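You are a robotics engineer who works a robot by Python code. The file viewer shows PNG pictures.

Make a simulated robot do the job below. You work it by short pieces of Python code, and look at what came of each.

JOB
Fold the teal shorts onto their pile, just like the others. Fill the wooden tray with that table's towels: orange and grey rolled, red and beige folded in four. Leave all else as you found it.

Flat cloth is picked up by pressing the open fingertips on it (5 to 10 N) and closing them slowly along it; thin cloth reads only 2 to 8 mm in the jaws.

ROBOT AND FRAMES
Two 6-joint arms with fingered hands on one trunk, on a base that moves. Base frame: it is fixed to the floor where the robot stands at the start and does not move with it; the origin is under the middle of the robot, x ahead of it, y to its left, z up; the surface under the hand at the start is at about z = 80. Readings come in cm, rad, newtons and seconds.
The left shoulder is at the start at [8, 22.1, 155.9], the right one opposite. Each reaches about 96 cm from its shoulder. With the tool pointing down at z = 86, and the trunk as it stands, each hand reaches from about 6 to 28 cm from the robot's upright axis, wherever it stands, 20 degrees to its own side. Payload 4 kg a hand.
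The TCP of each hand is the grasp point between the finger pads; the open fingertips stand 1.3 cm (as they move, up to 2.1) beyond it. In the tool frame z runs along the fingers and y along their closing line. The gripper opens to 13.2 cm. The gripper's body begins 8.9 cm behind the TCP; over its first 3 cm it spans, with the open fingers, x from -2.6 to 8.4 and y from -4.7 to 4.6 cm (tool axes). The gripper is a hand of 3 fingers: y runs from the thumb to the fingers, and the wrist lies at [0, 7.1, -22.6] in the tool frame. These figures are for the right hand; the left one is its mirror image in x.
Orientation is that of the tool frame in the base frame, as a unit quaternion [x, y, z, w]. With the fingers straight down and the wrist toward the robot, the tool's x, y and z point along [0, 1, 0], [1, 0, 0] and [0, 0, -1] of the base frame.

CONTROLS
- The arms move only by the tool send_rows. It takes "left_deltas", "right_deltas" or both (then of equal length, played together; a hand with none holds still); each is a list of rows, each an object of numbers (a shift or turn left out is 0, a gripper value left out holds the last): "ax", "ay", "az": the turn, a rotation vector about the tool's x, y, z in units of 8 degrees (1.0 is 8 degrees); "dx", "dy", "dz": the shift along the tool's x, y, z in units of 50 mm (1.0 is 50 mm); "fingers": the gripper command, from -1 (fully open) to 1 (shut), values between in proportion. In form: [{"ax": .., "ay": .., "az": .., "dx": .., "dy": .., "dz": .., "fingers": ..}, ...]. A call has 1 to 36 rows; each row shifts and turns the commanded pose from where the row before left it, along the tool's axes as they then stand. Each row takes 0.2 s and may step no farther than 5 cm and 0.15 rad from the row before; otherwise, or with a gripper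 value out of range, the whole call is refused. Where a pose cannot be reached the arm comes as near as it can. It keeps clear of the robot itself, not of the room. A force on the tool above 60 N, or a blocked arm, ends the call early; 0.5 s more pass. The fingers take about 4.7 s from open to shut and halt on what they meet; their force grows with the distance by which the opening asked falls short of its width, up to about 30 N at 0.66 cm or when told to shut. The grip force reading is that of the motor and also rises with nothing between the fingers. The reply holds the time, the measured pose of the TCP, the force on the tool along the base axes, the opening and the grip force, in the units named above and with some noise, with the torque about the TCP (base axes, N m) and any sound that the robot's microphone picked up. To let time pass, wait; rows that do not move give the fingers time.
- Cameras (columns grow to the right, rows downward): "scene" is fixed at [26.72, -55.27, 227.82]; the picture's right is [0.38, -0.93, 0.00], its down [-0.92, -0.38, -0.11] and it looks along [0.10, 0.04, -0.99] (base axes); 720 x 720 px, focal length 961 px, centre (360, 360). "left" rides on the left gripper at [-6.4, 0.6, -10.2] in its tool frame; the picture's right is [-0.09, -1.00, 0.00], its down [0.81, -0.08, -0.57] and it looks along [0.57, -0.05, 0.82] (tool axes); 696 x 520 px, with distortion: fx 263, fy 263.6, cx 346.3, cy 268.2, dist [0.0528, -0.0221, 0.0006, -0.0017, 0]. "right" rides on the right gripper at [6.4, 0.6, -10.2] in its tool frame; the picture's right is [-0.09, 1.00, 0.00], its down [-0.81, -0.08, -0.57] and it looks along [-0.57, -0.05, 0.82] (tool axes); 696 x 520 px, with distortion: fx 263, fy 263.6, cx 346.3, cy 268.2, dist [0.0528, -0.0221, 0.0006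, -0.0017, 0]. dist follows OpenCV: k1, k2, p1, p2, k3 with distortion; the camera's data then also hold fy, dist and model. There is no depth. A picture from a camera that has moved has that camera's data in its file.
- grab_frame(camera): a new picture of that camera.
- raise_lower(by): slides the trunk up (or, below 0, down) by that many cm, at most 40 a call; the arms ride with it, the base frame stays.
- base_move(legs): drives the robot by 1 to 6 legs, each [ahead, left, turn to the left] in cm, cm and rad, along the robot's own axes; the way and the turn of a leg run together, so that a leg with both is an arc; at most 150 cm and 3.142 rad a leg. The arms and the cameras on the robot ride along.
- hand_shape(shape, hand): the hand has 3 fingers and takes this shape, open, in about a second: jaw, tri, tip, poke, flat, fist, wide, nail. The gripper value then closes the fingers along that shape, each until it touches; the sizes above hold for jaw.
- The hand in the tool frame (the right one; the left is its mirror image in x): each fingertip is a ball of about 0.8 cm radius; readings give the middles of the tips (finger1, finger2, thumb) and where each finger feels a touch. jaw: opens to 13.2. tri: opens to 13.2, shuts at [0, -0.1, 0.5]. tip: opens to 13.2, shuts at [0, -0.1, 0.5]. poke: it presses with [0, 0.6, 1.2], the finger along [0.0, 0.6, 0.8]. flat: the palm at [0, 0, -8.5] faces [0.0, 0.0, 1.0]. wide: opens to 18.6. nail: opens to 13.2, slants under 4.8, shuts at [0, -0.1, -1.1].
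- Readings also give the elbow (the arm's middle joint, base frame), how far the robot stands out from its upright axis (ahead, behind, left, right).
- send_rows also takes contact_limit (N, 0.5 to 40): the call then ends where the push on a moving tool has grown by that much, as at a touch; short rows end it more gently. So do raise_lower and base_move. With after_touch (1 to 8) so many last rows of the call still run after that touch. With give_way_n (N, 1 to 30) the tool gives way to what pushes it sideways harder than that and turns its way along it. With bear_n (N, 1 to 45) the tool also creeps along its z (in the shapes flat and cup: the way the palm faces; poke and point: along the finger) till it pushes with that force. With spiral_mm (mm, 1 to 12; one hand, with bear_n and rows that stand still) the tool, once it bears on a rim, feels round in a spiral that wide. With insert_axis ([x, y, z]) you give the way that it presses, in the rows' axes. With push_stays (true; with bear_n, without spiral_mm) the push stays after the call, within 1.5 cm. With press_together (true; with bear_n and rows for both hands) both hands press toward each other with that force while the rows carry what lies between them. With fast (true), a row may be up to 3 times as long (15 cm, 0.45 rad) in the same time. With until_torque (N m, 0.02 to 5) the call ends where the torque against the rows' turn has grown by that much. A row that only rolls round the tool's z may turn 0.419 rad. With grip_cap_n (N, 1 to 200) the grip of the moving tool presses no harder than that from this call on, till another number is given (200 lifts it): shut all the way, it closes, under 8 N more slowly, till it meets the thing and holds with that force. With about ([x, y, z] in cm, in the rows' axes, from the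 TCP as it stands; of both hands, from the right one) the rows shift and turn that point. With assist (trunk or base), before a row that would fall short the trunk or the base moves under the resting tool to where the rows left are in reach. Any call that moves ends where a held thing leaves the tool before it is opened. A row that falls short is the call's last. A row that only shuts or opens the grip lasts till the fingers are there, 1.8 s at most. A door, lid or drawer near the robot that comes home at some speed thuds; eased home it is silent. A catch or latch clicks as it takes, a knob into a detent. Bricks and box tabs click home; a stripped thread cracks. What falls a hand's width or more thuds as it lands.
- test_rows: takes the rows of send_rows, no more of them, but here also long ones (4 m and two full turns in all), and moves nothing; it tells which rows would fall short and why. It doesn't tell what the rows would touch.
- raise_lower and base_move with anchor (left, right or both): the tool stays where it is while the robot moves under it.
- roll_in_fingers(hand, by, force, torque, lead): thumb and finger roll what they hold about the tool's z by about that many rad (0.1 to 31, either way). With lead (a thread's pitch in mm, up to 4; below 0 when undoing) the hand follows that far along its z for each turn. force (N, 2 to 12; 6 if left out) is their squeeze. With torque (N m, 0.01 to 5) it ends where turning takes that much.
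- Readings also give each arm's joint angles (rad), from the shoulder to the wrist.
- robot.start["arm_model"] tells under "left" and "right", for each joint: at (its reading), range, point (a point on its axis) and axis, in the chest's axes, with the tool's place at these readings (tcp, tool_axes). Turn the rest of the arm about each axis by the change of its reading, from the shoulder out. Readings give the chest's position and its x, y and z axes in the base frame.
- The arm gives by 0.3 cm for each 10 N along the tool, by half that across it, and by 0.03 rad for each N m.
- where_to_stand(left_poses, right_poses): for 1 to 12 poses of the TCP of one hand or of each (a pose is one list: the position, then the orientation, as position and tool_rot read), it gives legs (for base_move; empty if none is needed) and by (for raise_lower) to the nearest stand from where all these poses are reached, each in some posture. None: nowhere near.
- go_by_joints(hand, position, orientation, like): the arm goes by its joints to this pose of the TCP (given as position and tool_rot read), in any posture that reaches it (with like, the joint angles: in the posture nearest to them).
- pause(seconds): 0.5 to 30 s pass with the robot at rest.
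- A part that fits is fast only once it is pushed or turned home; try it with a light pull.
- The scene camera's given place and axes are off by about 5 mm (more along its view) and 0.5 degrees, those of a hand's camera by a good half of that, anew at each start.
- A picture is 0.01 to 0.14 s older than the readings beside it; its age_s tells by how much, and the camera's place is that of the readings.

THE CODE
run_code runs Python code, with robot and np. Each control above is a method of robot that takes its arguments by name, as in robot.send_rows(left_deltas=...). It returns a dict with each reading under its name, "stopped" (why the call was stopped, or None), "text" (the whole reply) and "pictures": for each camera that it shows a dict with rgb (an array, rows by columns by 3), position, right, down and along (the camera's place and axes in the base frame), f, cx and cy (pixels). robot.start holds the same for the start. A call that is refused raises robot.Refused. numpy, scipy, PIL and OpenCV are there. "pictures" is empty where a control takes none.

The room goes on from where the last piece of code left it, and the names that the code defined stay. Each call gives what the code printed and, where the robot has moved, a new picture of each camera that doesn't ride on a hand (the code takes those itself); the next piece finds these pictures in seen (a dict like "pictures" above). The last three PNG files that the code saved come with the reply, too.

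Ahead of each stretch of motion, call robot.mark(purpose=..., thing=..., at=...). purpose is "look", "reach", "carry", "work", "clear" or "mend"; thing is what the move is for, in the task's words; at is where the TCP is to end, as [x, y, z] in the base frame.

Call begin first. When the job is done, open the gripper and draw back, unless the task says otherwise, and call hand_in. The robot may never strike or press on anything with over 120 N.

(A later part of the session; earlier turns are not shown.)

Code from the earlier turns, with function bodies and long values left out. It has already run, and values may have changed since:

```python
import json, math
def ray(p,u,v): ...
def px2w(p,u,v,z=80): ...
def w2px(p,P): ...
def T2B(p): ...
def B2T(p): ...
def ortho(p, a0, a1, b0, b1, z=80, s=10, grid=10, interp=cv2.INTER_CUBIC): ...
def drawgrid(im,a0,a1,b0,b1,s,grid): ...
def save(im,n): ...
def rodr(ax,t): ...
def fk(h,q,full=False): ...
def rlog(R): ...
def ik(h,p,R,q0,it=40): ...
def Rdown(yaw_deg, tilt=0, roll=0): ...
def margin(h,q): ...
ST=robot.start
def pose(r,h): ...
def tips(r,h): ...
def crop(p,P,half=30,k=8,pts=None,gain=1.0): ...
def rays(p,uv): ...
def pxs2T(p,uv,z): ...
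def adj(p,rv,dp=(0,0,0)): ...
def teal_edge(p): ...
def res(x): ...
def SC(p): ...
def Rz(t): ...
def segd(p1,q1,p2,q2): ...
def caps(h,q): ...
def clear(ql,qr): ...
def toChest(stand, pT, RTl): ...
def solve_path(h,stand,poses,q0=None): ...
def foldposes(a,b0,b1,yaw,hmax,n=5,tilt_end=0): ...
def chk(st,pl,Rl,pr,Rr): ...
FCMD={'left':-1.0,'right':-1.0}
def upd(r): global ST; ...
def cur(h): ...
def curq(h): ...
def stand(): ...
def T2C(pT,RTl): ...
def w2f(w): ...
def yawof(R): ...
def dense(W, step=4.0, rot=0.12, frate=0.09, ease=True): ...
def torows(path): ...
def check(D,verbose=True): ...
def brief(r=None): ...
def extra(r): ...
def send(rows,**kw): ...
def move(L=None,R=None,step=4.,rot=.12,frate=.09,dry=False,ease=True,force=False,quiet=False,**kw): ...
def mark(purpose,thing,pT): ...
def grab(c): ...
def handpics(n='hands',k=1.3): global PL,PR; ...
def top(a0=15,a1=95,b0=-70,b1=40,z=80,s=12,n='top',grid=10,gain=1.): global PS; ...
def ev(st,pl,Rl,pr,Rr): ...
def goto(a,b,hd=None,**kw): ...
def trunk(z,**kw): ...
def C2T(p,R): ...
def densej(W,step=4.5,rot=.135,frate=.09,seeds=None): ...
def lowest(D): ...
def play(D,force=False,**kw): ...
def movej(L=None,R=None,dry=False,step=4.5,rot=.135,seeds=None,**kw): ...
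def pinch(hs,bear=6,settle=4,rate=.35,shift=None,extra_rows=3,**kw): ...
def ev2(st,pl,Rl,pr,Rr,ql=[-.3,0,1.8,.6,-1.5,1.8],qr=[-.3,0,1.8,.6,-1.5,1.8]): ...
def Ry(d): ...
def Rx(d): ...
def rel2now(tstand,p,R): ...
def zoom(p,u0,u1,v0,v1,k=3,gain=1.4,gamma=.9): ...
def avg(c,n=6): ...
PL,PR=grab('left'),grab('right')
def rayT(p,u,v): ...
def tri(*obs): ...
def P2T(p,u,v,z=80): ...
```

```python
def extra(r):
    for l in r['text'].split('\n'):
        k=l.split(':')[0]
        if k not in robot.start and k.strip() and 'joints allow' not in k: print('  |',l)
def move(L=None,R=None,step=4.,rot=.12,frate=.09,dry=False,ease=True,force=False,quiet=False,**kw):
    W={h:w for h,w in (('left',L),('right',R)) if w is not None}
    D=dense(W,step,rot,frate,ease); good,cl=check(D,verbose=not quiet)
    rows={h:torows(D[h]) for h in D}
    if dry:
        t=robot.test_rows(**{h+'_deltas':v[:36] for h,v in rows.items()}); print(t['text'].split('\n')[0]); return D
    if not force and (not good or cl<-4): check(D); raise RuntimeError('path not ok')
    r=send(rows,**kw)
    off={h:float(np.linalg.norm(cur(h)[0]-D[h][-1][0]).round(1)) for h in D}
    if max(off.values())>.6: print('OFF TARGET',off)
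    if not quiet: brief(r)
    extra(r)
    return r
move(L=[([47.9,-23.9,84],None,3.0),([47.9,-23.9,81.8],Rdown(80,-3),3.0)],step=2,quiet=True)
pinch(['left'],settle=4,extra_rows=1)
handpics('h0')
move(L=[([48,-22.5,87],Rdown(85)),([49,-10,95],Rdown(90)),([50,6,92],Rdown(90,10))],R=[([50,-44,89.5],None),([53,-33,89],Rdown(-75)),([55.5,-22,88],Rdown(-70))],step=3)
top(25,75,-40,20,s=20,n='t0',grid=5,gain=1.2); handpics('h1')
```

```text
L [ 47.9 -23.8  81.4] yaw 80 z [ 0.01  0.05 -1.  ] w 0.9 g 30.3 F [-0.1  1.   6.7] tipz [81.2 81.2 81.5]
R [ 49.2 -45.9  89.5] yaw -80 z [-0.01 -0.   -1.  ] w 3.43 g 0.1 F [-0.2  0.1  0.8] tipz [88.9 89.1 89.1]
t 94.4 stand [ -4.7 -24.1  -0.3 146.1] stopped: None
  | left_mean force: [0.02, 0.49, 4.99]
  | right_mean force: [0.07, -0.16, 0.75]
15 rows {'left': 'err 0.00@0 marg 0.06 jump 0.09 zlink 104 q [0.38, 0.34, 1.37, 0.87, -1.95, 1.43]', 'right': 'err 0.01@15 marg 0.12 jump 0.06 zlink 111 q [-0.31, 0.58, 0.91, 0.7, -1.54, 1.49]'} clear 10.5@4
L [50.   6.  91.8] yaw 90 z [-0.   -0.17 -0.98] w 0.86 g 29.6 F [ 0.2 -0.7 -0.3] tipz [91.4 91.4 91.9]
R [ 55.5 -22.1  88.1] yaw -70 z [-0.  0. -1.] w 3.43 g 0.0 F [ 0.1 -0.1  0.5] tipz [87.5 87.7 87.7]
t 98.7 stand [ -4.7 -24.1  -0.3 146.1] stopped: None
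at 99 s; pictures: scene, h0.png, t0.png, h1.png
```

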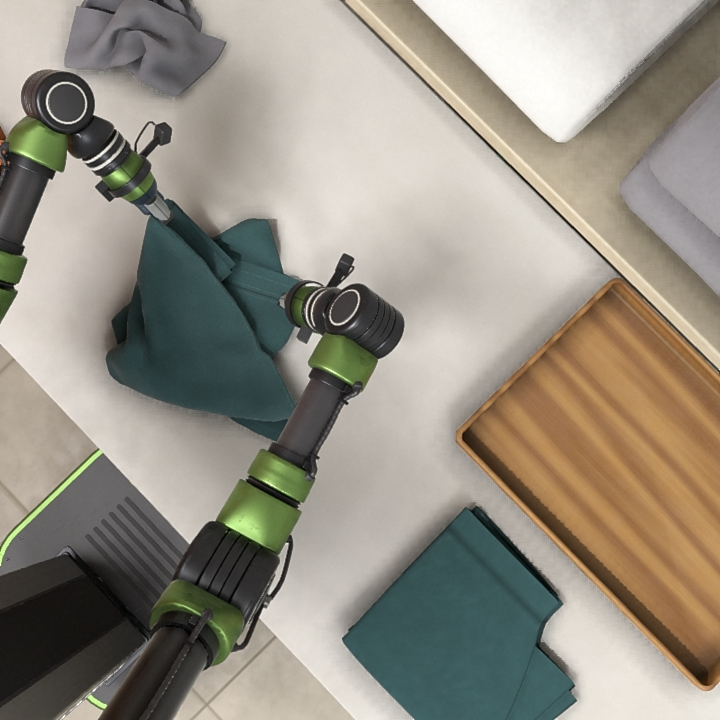

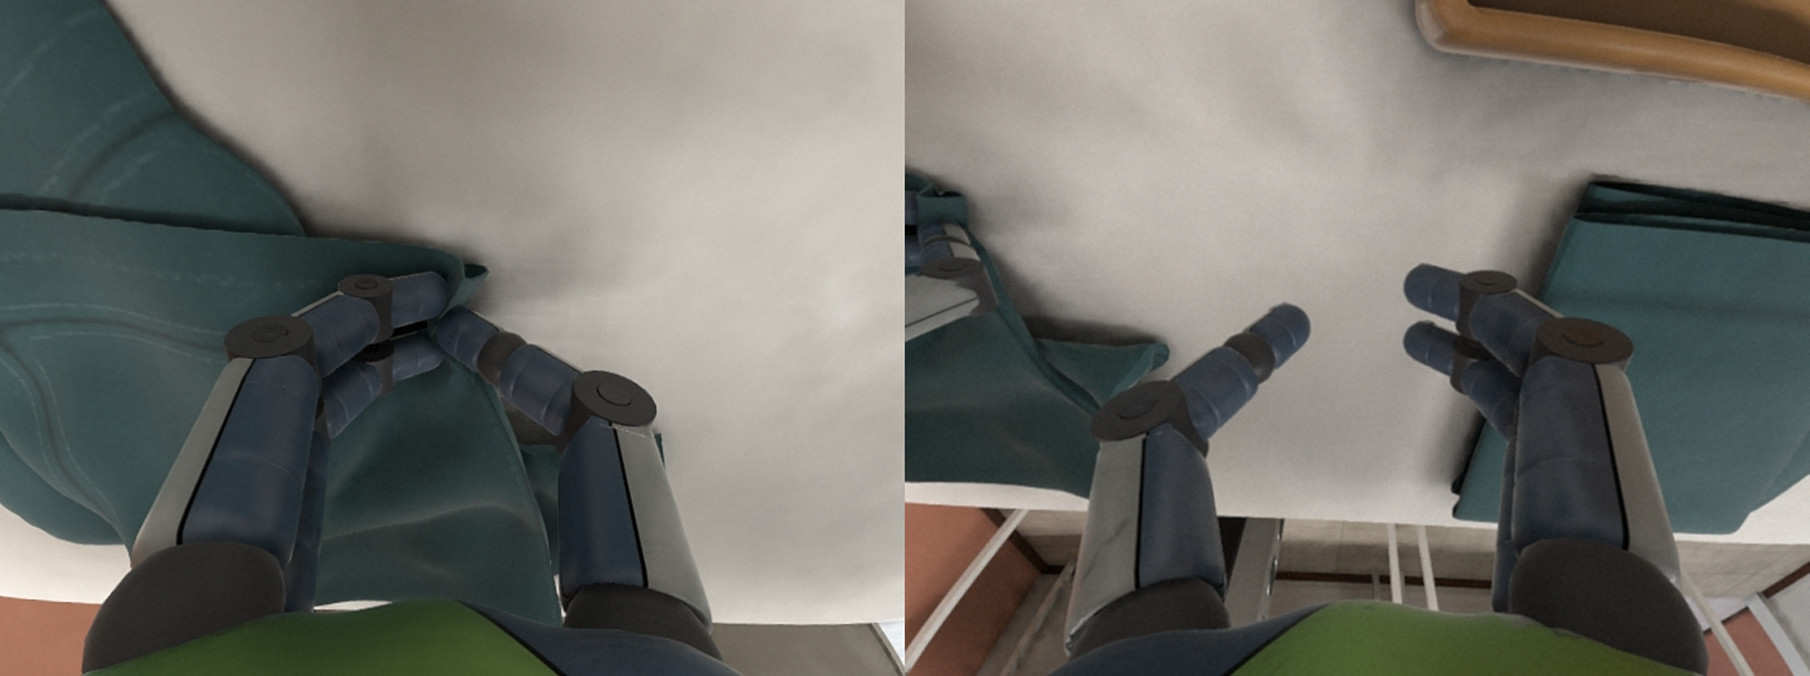

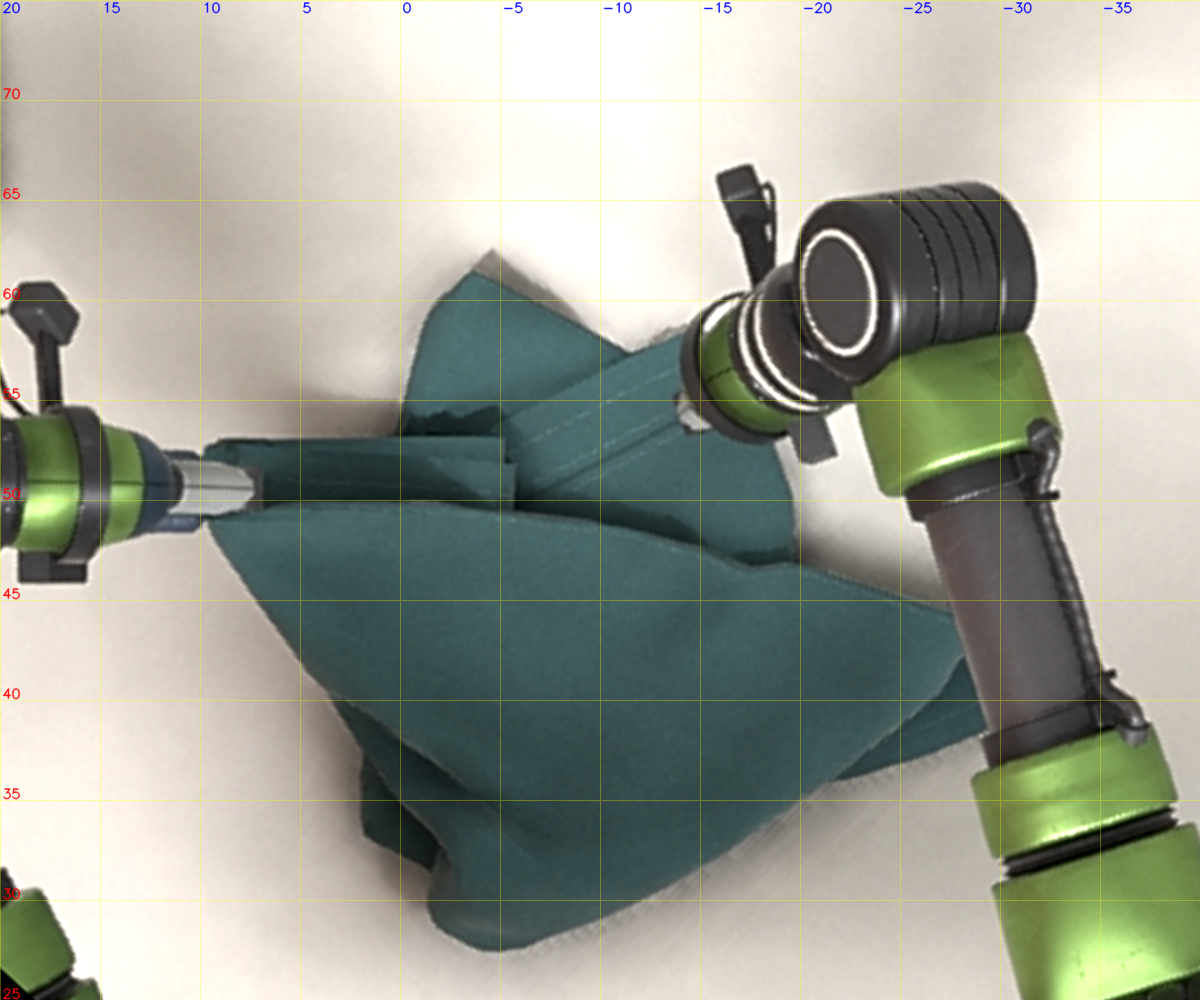

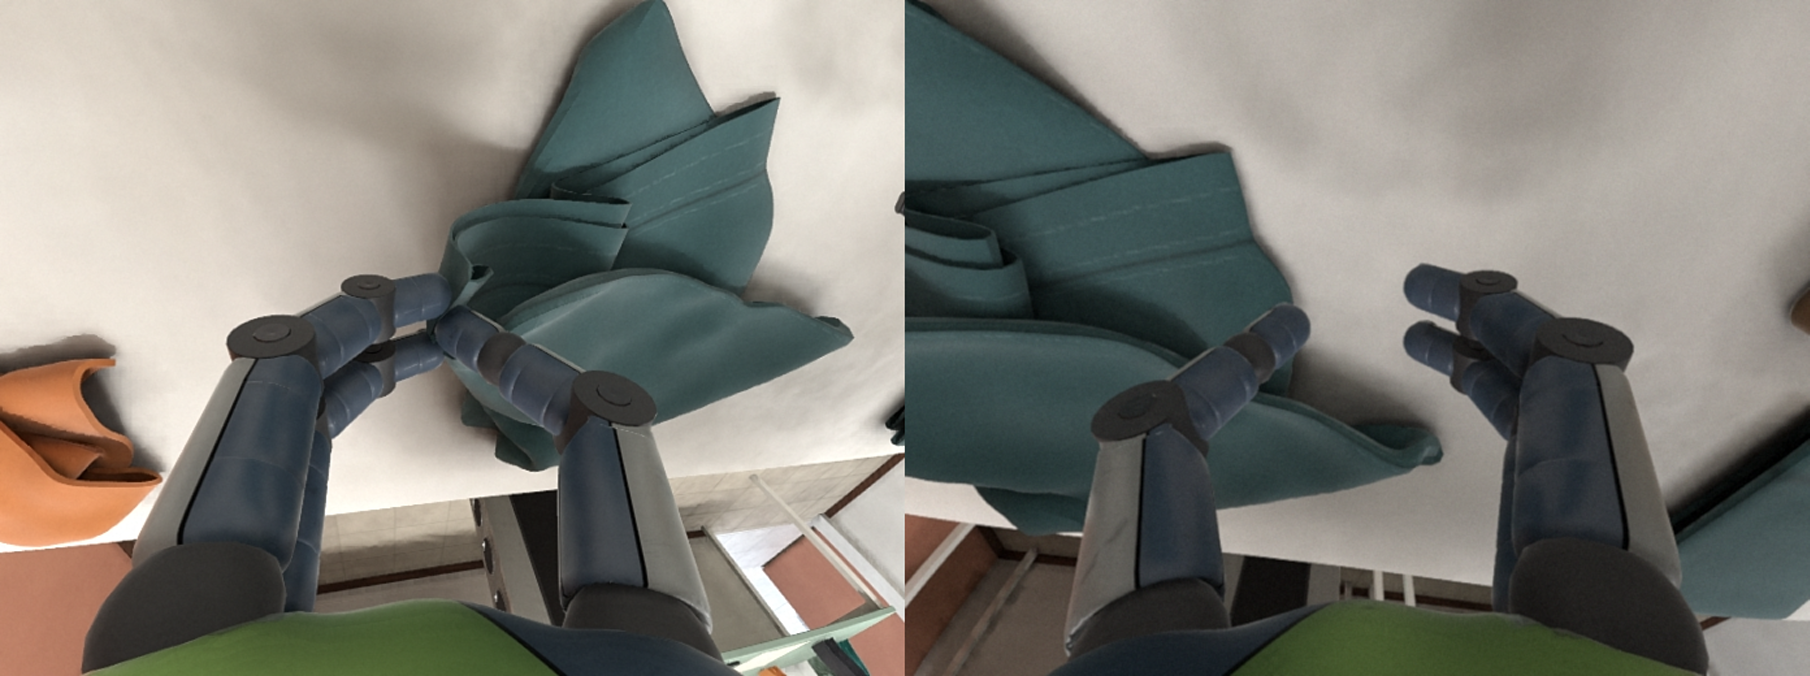

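```python
move(R=[([56.3,-15,84.3],Rdown(-66,3),2.9),([56.4,-14.6,81.8],Rdown(-66,3),2.9)],step=2.5,quiet=True)
pinch(['right'],settle=4,extra_rows=1)
move(L=[([50,5.5,93],None),([49,-1,101],Ry(-20)@Rdown(90,15))],R=[([56,-17,88],Rdown(-72,5)),([49,-35.5,101],Ry(-20)@Rdown(-90,15))],step=3)
top(25,75,-45,15,s=20,n='t0',grid=5,gain=1.2); handpics('h1')
```

```text
7 rows {'right': 'err 2.63@7 marg 0.34 jump 0.26 zlink 106 q [-0.4, 0.76, 0.43, 0.76, -1.3, 1.3]'} clear 13.9@6
Traceback (most recent call last):
  File "code37", line 2, in <module>
    move(R=[([56.3,-15,84.3],Rdown(-66,3),2.9),([56.4,-14.6,81.8],Rdown(-66,3),2.9)],step=2.5,quiet=True)
    ~~~~^^^^^^^^^^^^^^^^^^^^^^^^^^^^^^^^^^^^^^^^^^^^^^^^^^^^^^^^^^^^^^^^^^^^^^^^^^^^^^^^^^^^^^^^^^^^^^^^^
  File "code36", line 12, in move
    if not force and (not good or cl<-4): check(D); raise RuntimeError('path not ok')
                                                    ^^^^^^^^^^^^^^^^^^^^^^^^^^^^^^^^^
RuntimeError: path not ok
at 99 s; pictures: none, as the robot has not moved
```

```python
trunk(142)
move(R=[([56.3,-15,83.8],Rdown(-68,3),2.9),([56.4,-14.6,81.8],Rdown(-68,3),2.9)],step=2.5)
pinch(['right'],settle=4,extra_rows=1)
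handpics('h0')
D=move(L=[([50,5,89],Ry(-5)@Rdown(90,10)),([49,-1,98],Ry(-28)@Rdown(90,15))],R=[([56,-17,87],Rdown(-72,5)),([49,-35.5,98],Ry(-28)@Rdown(-90,15))],step=3)
top(25,75,-45,15,s=20,n='t0',grid=5,gain=1.2); handpics('h1')
```

```text
L [50.   5.9 87.8] yaw 90 z [-0.   -0.17 -0.98] w 0.86 g 30.2 F [0.6 0.1 0.6] tipz [87.4 87.4 87.9]
R [ 55.5 -22.1  84.1] yaw -70 z [-0.  0. -1.] w 3.43 g 0.1 F [-0.1 -0.   0.5] tipz [83.5 83.6 83.7]
t 100.0 stand [ -4.7 -24.1  -0.3 141.9] stopped: None
6 rows {'right': 'err 0.01@5 marg 0.26 jump 0.18 zlink 104 q [-0.4, 0.87, 0.3, 0.8, -1.28, 1.3]'} clear 13.4@6
L [50.   6.  87.7] yaw 90 z [-0.   -0.17 -0.98] w 0.86 g 29.7 F [ 0.7 -0.2  0.6] tipz [87.4 87.4 87.9]
R [ 56.6 -14.5  81.8] yaw -68 z [-0.02  0.05 -1.  ] w 2.85 g 0.1 F [-0.9 -0.5  3.2] tipz [81.  81.  81.5]
t 102.0 stand [ -4.7 -24.1  -0.3 141.9] stopped: None
L [50.   5.9 87.8] yaw 90 z [-0.   -0.17 -0.98] w 0.86 g 30.2 F [ 0.5 -0.1  0.4] tipz [87.4 87.4 87.9]
R [ 56.6 -14.6  81.5] yaw -68 z [-0.02  0.05 -1.  ] w 2.11 g 0.1 F [-0.2 -1.1  9.3] tipz [80.9 80.9 81.2]
t 105.5 stand [ -4.7 -24.1  -0.3 141.9] stopped: None
  | left_mean force: [0.47, -0.32, 0.54]
  | right_mean force: [-0.67, -0.33, 5.29]
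  | right_touch: [[1.02, 1.73, 1.41], [-1.3, 1.72, 1.44], -]
  | right hand out of reach, approached as far as the arm can: row 7 (row 7: the arm is stretched; short by 0.0 cm and 0.0 rad)
12 rows {'left': 'err 0.01@12 marg 0.06 jump 0.06 zlink 105 q [0.35, 0.07, 1.94, 1.09, -1.81, 1.36]', 'right': 'err 0.20@0 marg 0.41 jump 0.25 zlink 104 q [0.06, 0.01, 2.0, 0.99, -1.59, 1.5]'} clear 13.2@0
L [49. -1. 98.] yaw 83 z [ 0.45 -0.26 -0.85] w 0.86 g 30.3 F [-0.   0.1 -2.2] tipz [98.2 97.  98.1]
R [ 48.8 -35.5  97.8] yaw -83 z [ 0.45  0.26 -0.85] w 0.0 g 3.3 F [-1.1 -0.   1.5] tipz [97.8 96.7 97.6]
t 108.6 stand [ -4.7 -24.1  -0.3 142. ] stopped: None
at 109 s; pictures: scene, h0.png, t0.png, h1.png
```

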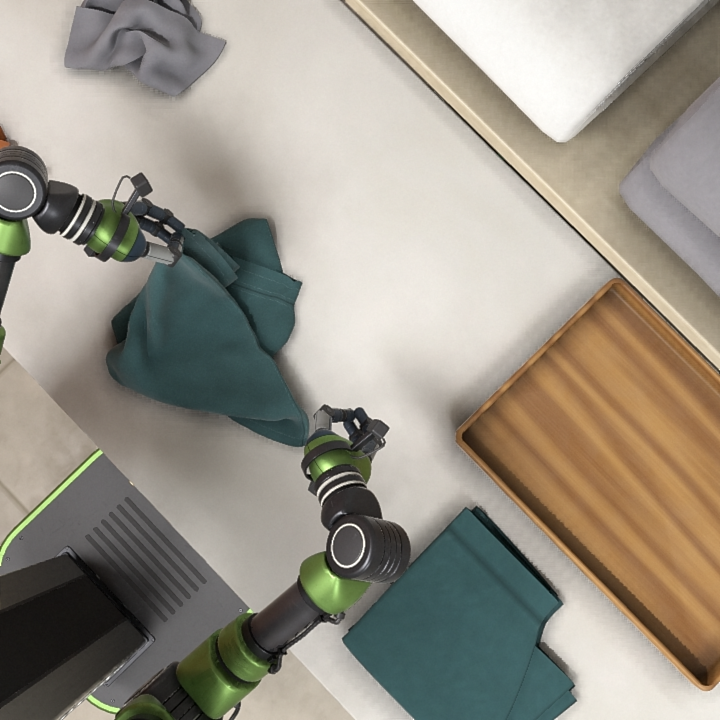

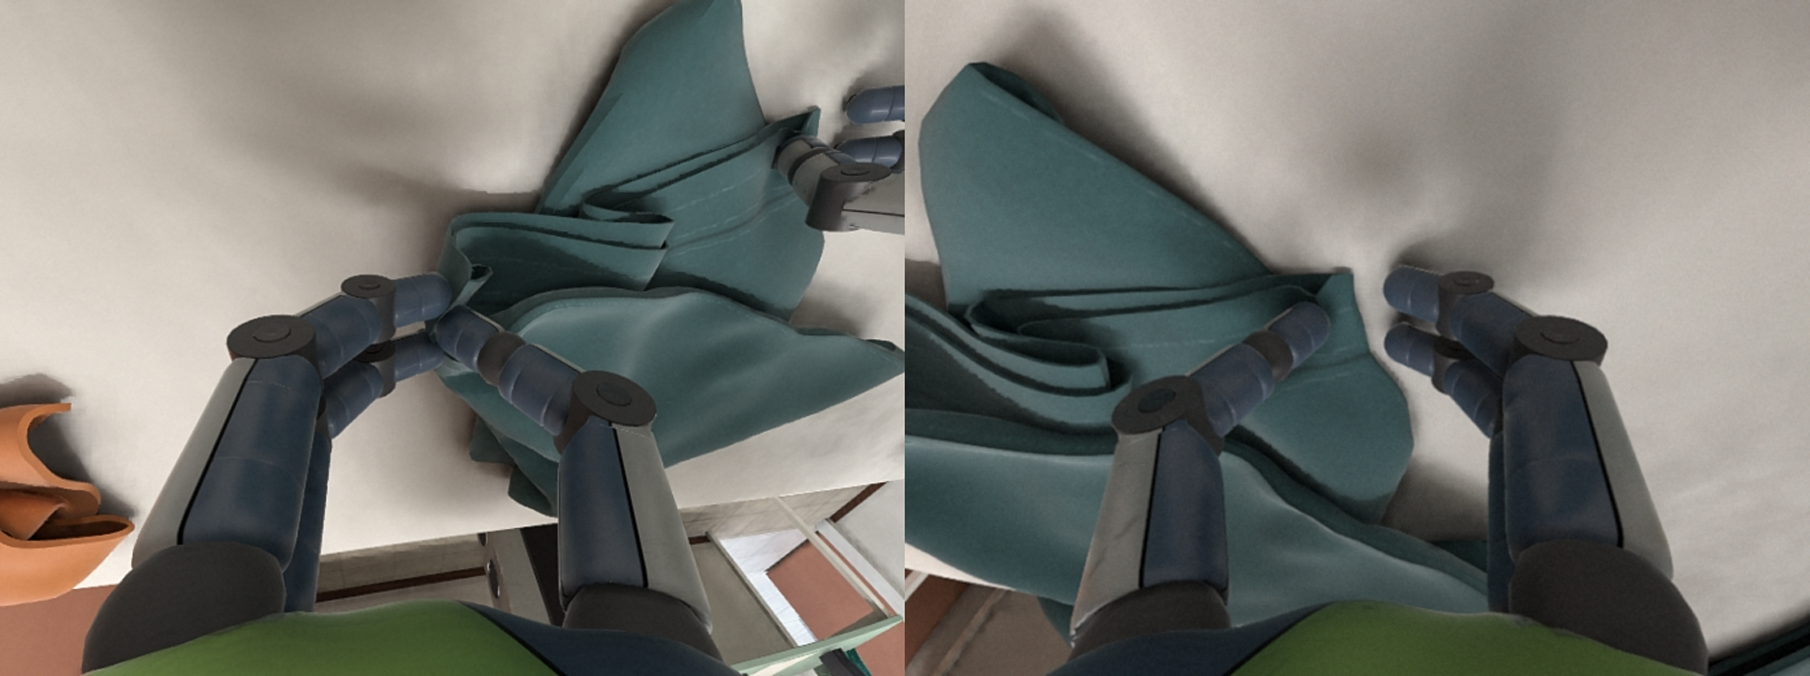

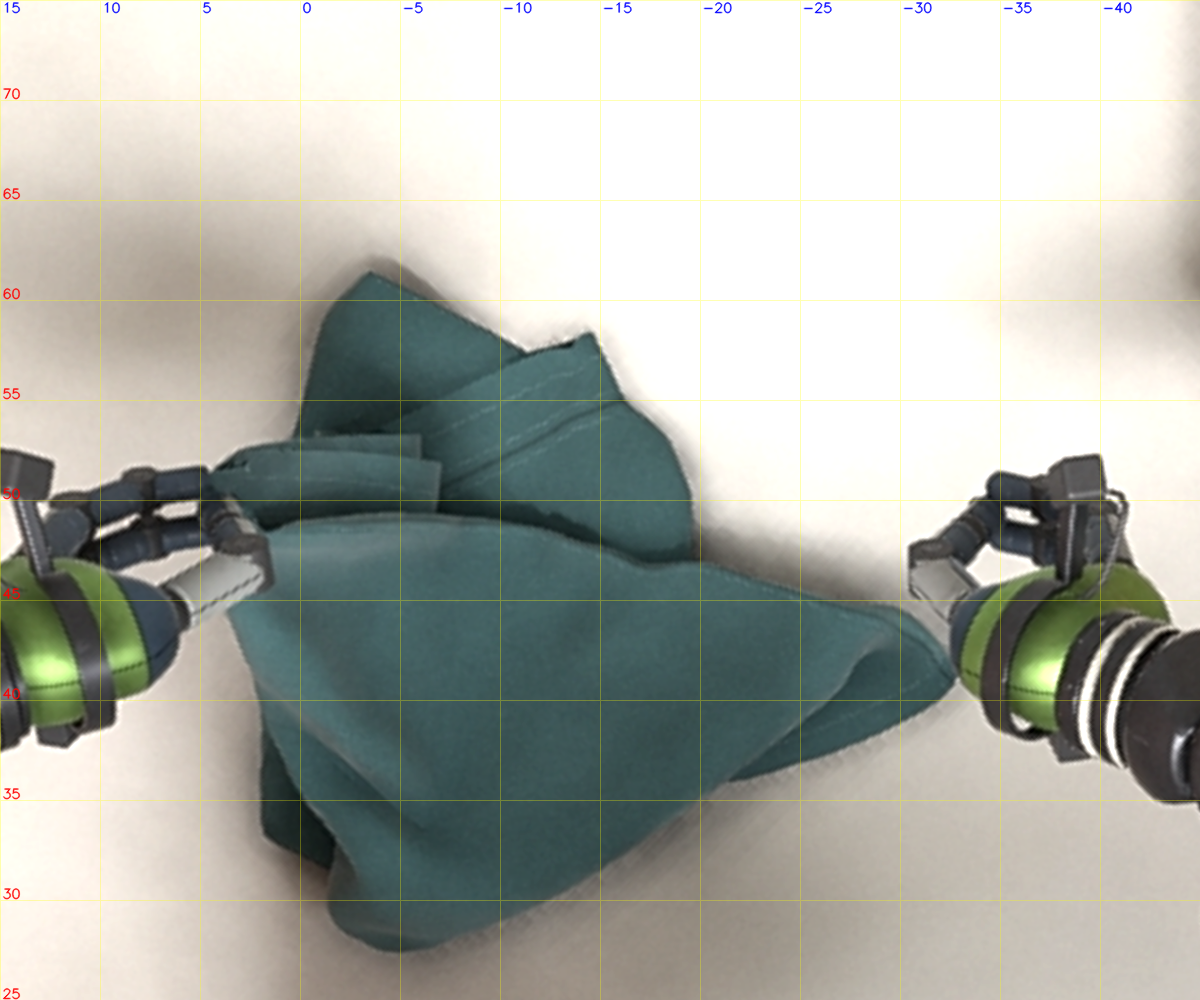

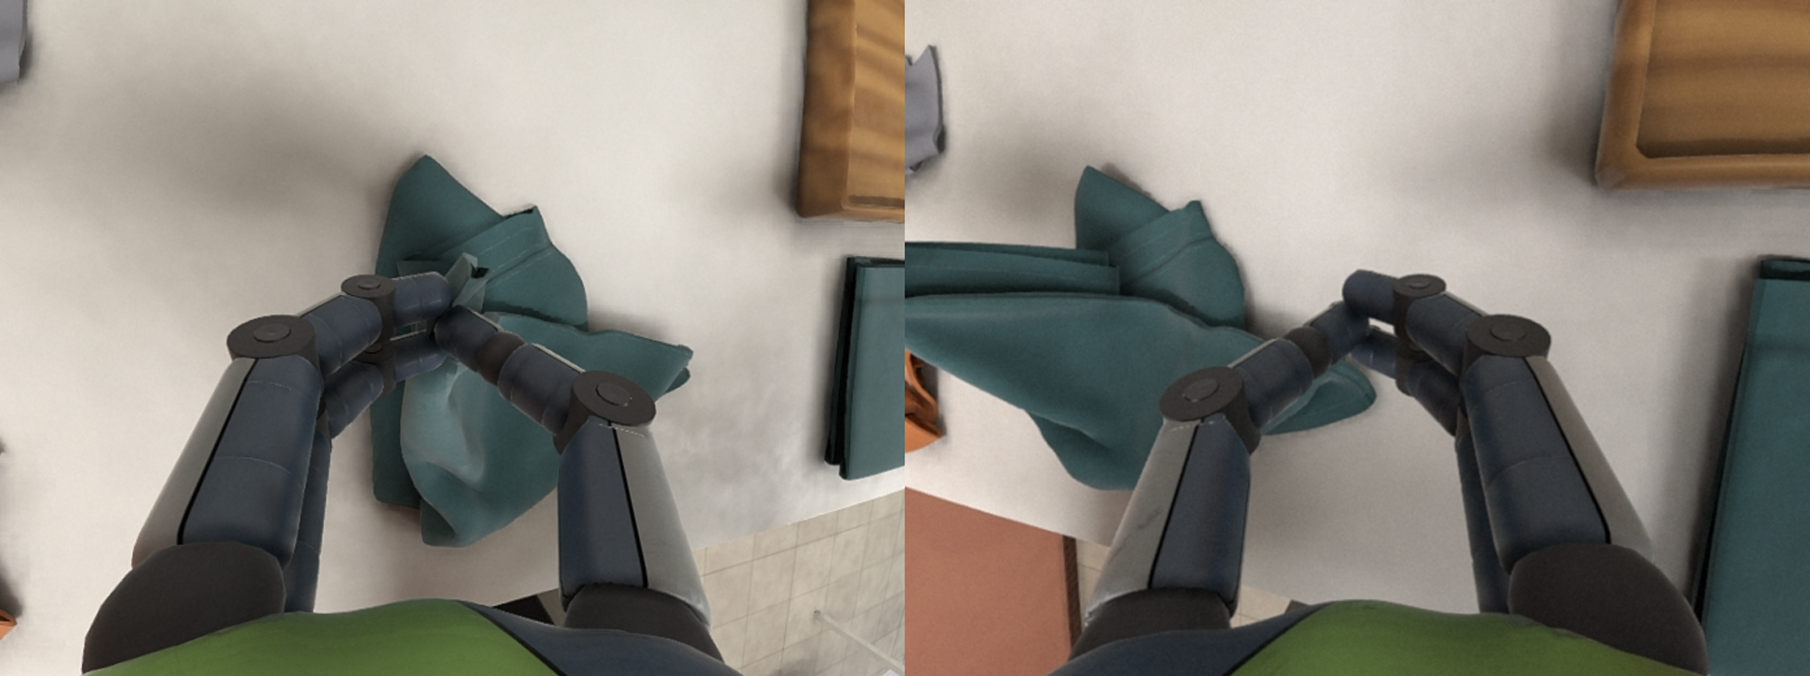

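```python
def send(rows,**kw):
    n=len(next(iter(rows.values())))
    for i in range(0,n,36):
        r=upd(robot.send_rows(**{h+'_deltas':v[i:i+36] for h,v in rows.items()},**kw))
        for h,v in rows.items():
            for x in v[i:i+36]:
                if 'fingers' in x: FCMD[h]=x['fingers']
        if r['stopped'] or 'out of reach' in r['text']:
            brief(r); extra(r)
            if not ('contact_limit' in kw and r['stopped']): raise RuntimeError('call ended early: '+str(r['stopped']))
            break
    return r
def held(h,wmin=.12):
    if not (ST[h+'_grip_force']>8 and ST[h+'_gripper_width']>wmin): raise RuntimeError(h+' holds nothing')
def pinch(hs,bear=6,settle=4,rate=.4,shift=None,extra_rows=1,need=True,**kw):
    rows={}
    n=max(int(math.ceil(13.2*(1-FCMD[h])/2/rate)) for h in hs)
    for h in hs:
        if curq(h)[2]<.42: raise RuntimeError(h+' arm nearly stretched')
        f0=FCMD[h]; d=np.zeros(3)
        if shift and h in shift: d=cur(h)[1].T@np.array(shift[h],float)/5/n
        rows[h]=[dict(fingers=f0)]*settle+[dict(fingers=float(min(1,f0+(1-f0)*(i+1)/n)),dx=float(d[0]),dy=float(d[1]),dz=float(d[2])) for i in range(n)]+[dict(fingers=1.)]*extra_rows
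    r=send(rows,bear_n=bear,**kw); brief(r)
    if need:
        for h in hs: held(h)
    return r
trunk(136)
move(L=[([50,5,90],Ry(-20)@Rdown(90,10)),([50,5,90],None)],R=[([56,-17,85.5],Rdown(-70,3),2.9),([56.2,-14.3,81.9],Rdown(-70,3),2.9)],step=[4,1.5])
pinch(['right'])
handpics('h0')
```

```text
L [49.  -1.  92.1] yaw 83 z [ 0.45 -0.26 -0.85] w 0.86 g 30.2 F [ 0.2 -0.  -0.7] tipz [92.3 91.1 92.2]
R [ 48.8 -35.6  91.9] yaw -83 z [ 0.45  0.26 -0.85] w 0.0 g 3.3 F [-1.5 -0.1  2.2] tipz [91.9 90.8 91.7]
t 112.6 stand [ -4.7 -24.1  -0.3 136. ] stopped: None
11 rows {'left': 'err 0.01@1 marg 0.09 jump 0.03 zlink 99 q [0.42, 0.18, 1.79, 0.99, -1.92, 1.38]', 'right': 'err 0.00@11 marg 0.38 jump 0.20 zlink 99 q [-0.4, 0.7, 0.81, 0.75, -1.49, 1.57]'} clear 12.2@11
L [50.  5. 90.] yaw 87 z [ 0.34 -0.17 -0.93] w 0.86 g 29.8 F [-0.2 -0.3 -1.1] tipz [90.  89.2 90.1]
R [ 56.3 -14.2  81.8] yaw -70 z [-0.01  0.05 -1.  ] w 2.92 g 0.0 F [-0.5 -0.9  1.6] tipz [81.1 81.2 81.6]
t 115.5 stand [ -4.7 -24.1  -0.3 136. ] stopped: None
L [50.  5. 90.] yaw 87 z [ 0.34 -0.17 -0.93] w 0.86 g 30.2 F [-0.2  0.  -0.7] tipz [90.  89.2 90.1]
R [ 56.3 -14.1  81.3] yaw -70 z [-0.01  0.05 -1.  ] w 1.01 g 29.8 F [-0.9 -0.1  6.9] tipz [80.9 80.9 81.3]
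t 120.5 stand [ -4.7 -24.1  -0.3 136. ] stopped: None
at 121 s; pictures: scene, h0.png
```

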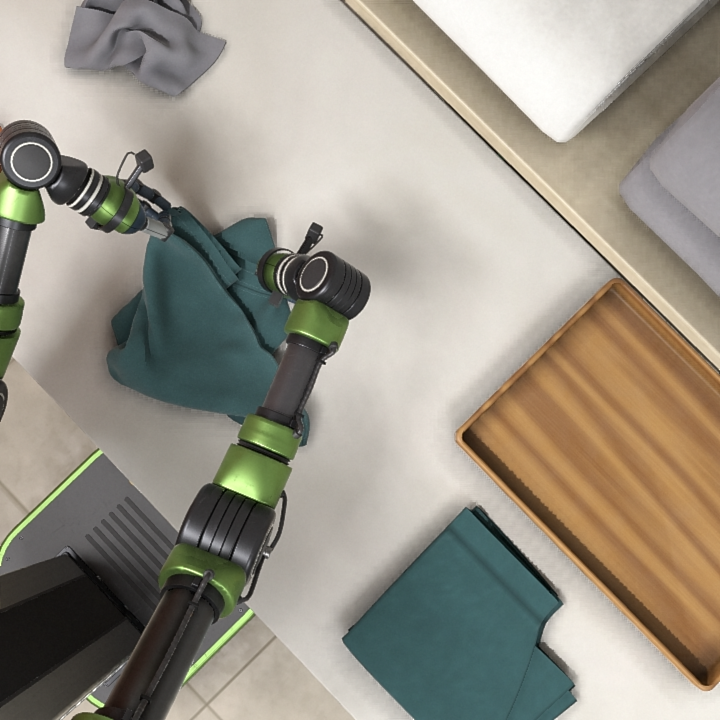

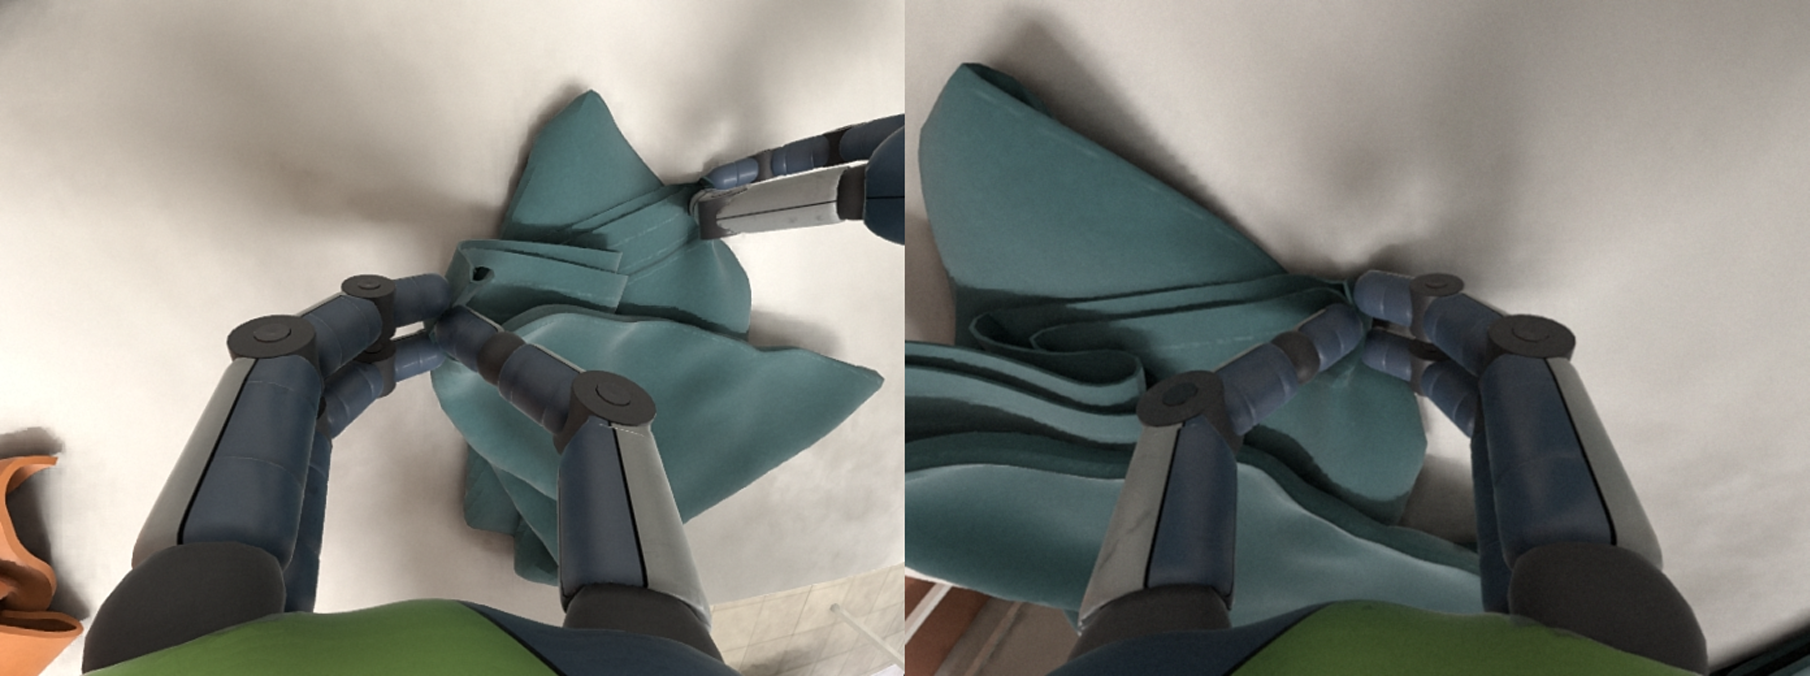

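```python
move(L=[([50,3,92],None),([48,-6.5,97],Ry(-35)@Rdown(90,20))],R=[([56,-17,87],Rdown(-74,5)),([48,-40.5,97],Ry(-35)@Rdown(-90,20))],step=3.5,quiet=True)
held('left');held('right')
trunk(158)
D=move(L=[([47,-6.3,131.5],Ry(-65)@Rdown(90,40))],R=[([47,-41.8,131.5],Ry(-65)@Rdown(-90,40))],dry=True)
top(n='t0',gain=1.15); handpics('h1')
```

```text
L [ 47.9  -6.4 118.8] yaw 78 z [ 0.54 -0.34 -0.77] w 0.82 g 29.9 F [-0.3 -0.  -3.2] tipz [119.1 117.7 118.9]
R [ 48.  -40.6 118.7] yaw -78 z [ 0.53  0.35 -0.77] w 0.94 g 29.8 F [-1.9 -0.5  0.3] tipz [118.9 117.6 119. ]
t 127.2 stand [ -4.7 -24.1  -0.3 158. ] stopped: None
8 rows {'left': 'err 0.00@0 marg 0.16 jump 0.08 zlink 121 q [0.45, 0.05, 2.12, 1.67, -1.85, 1.03]', 'right': 'err 0.00@0 marg 0.15 jump 0.08 zlink 121 q [0.45, 0.05, 2.11, 1.68, -1.85, 1.03]'} clear 28.2@0
every row is in reach
at 128 s; pictures: scene, t0.png, h1.png
```

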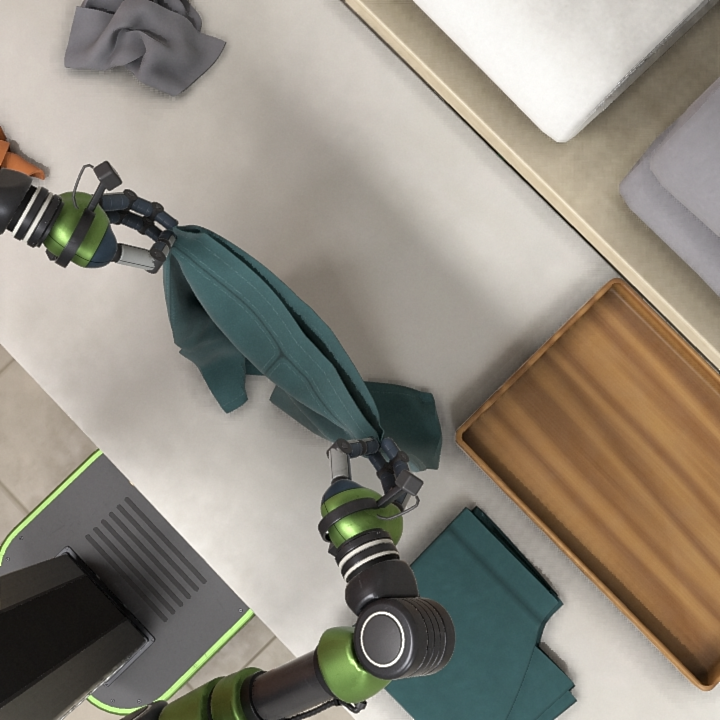

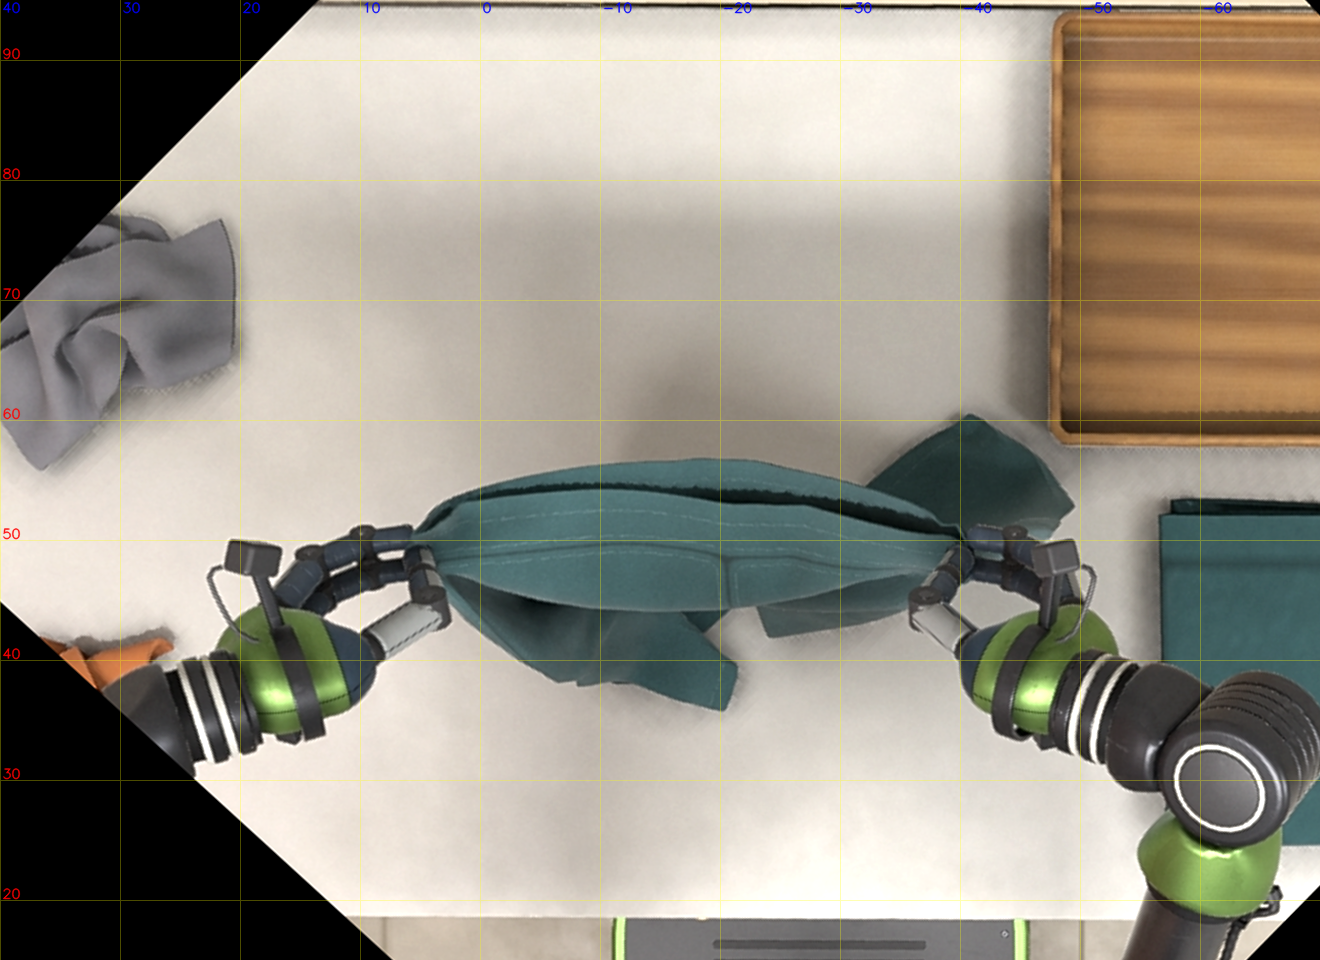

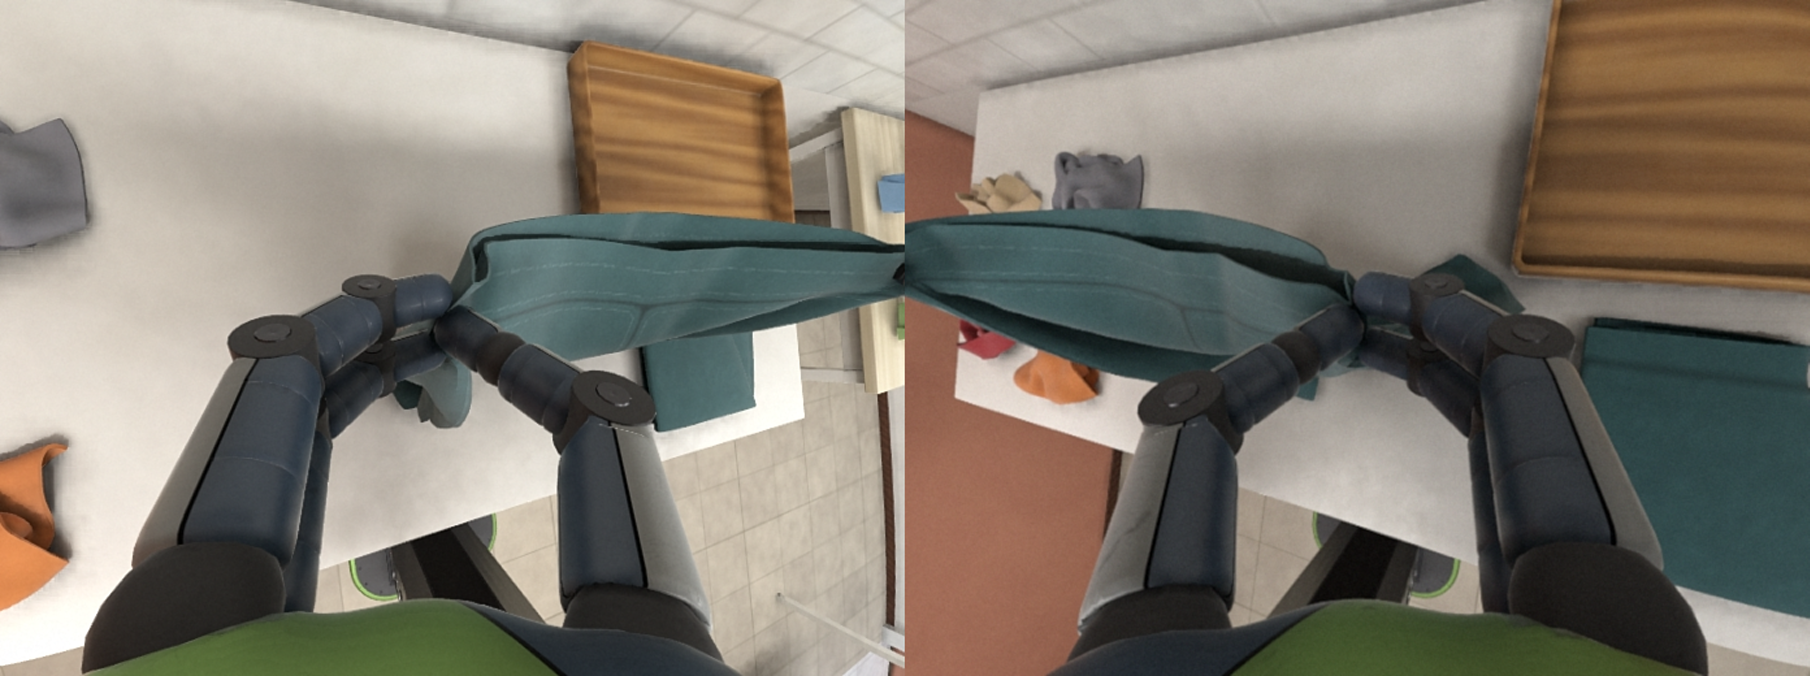

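```python
move(L=[([47,-5.8,132],Ry(-68)@Rdown(90,40))],R=[([47,-42.3,132],Ry(-68)@Rdown(-90,40))],quiet=True)
held('left');held('right')
goto(-26,-15,0)
top(5,65,-55,25,n='t0',gain=1.15); handpics('h1')
```

```text
L [ 25.8   3.5 132.1] yaw 53 z [ 0.72 -0.63 -0.29] w 0.78 g 30.3 F [-1.1  0.2 -3.4] tipz [133.  130.8 132.2]
R [ 26.  -32.9 132. ] yaw -52 z [ 0.71  0.64 -0.29] w 0.9 g 30.1 F [-2.5 -1.5  2. ] tipz [132.8 130.7 132.1]
t 134.6 stand [-25.8 -15.    0.3 158. ] stopped: None
at 135 s; pictures: scene, t0.png, h1.png
```

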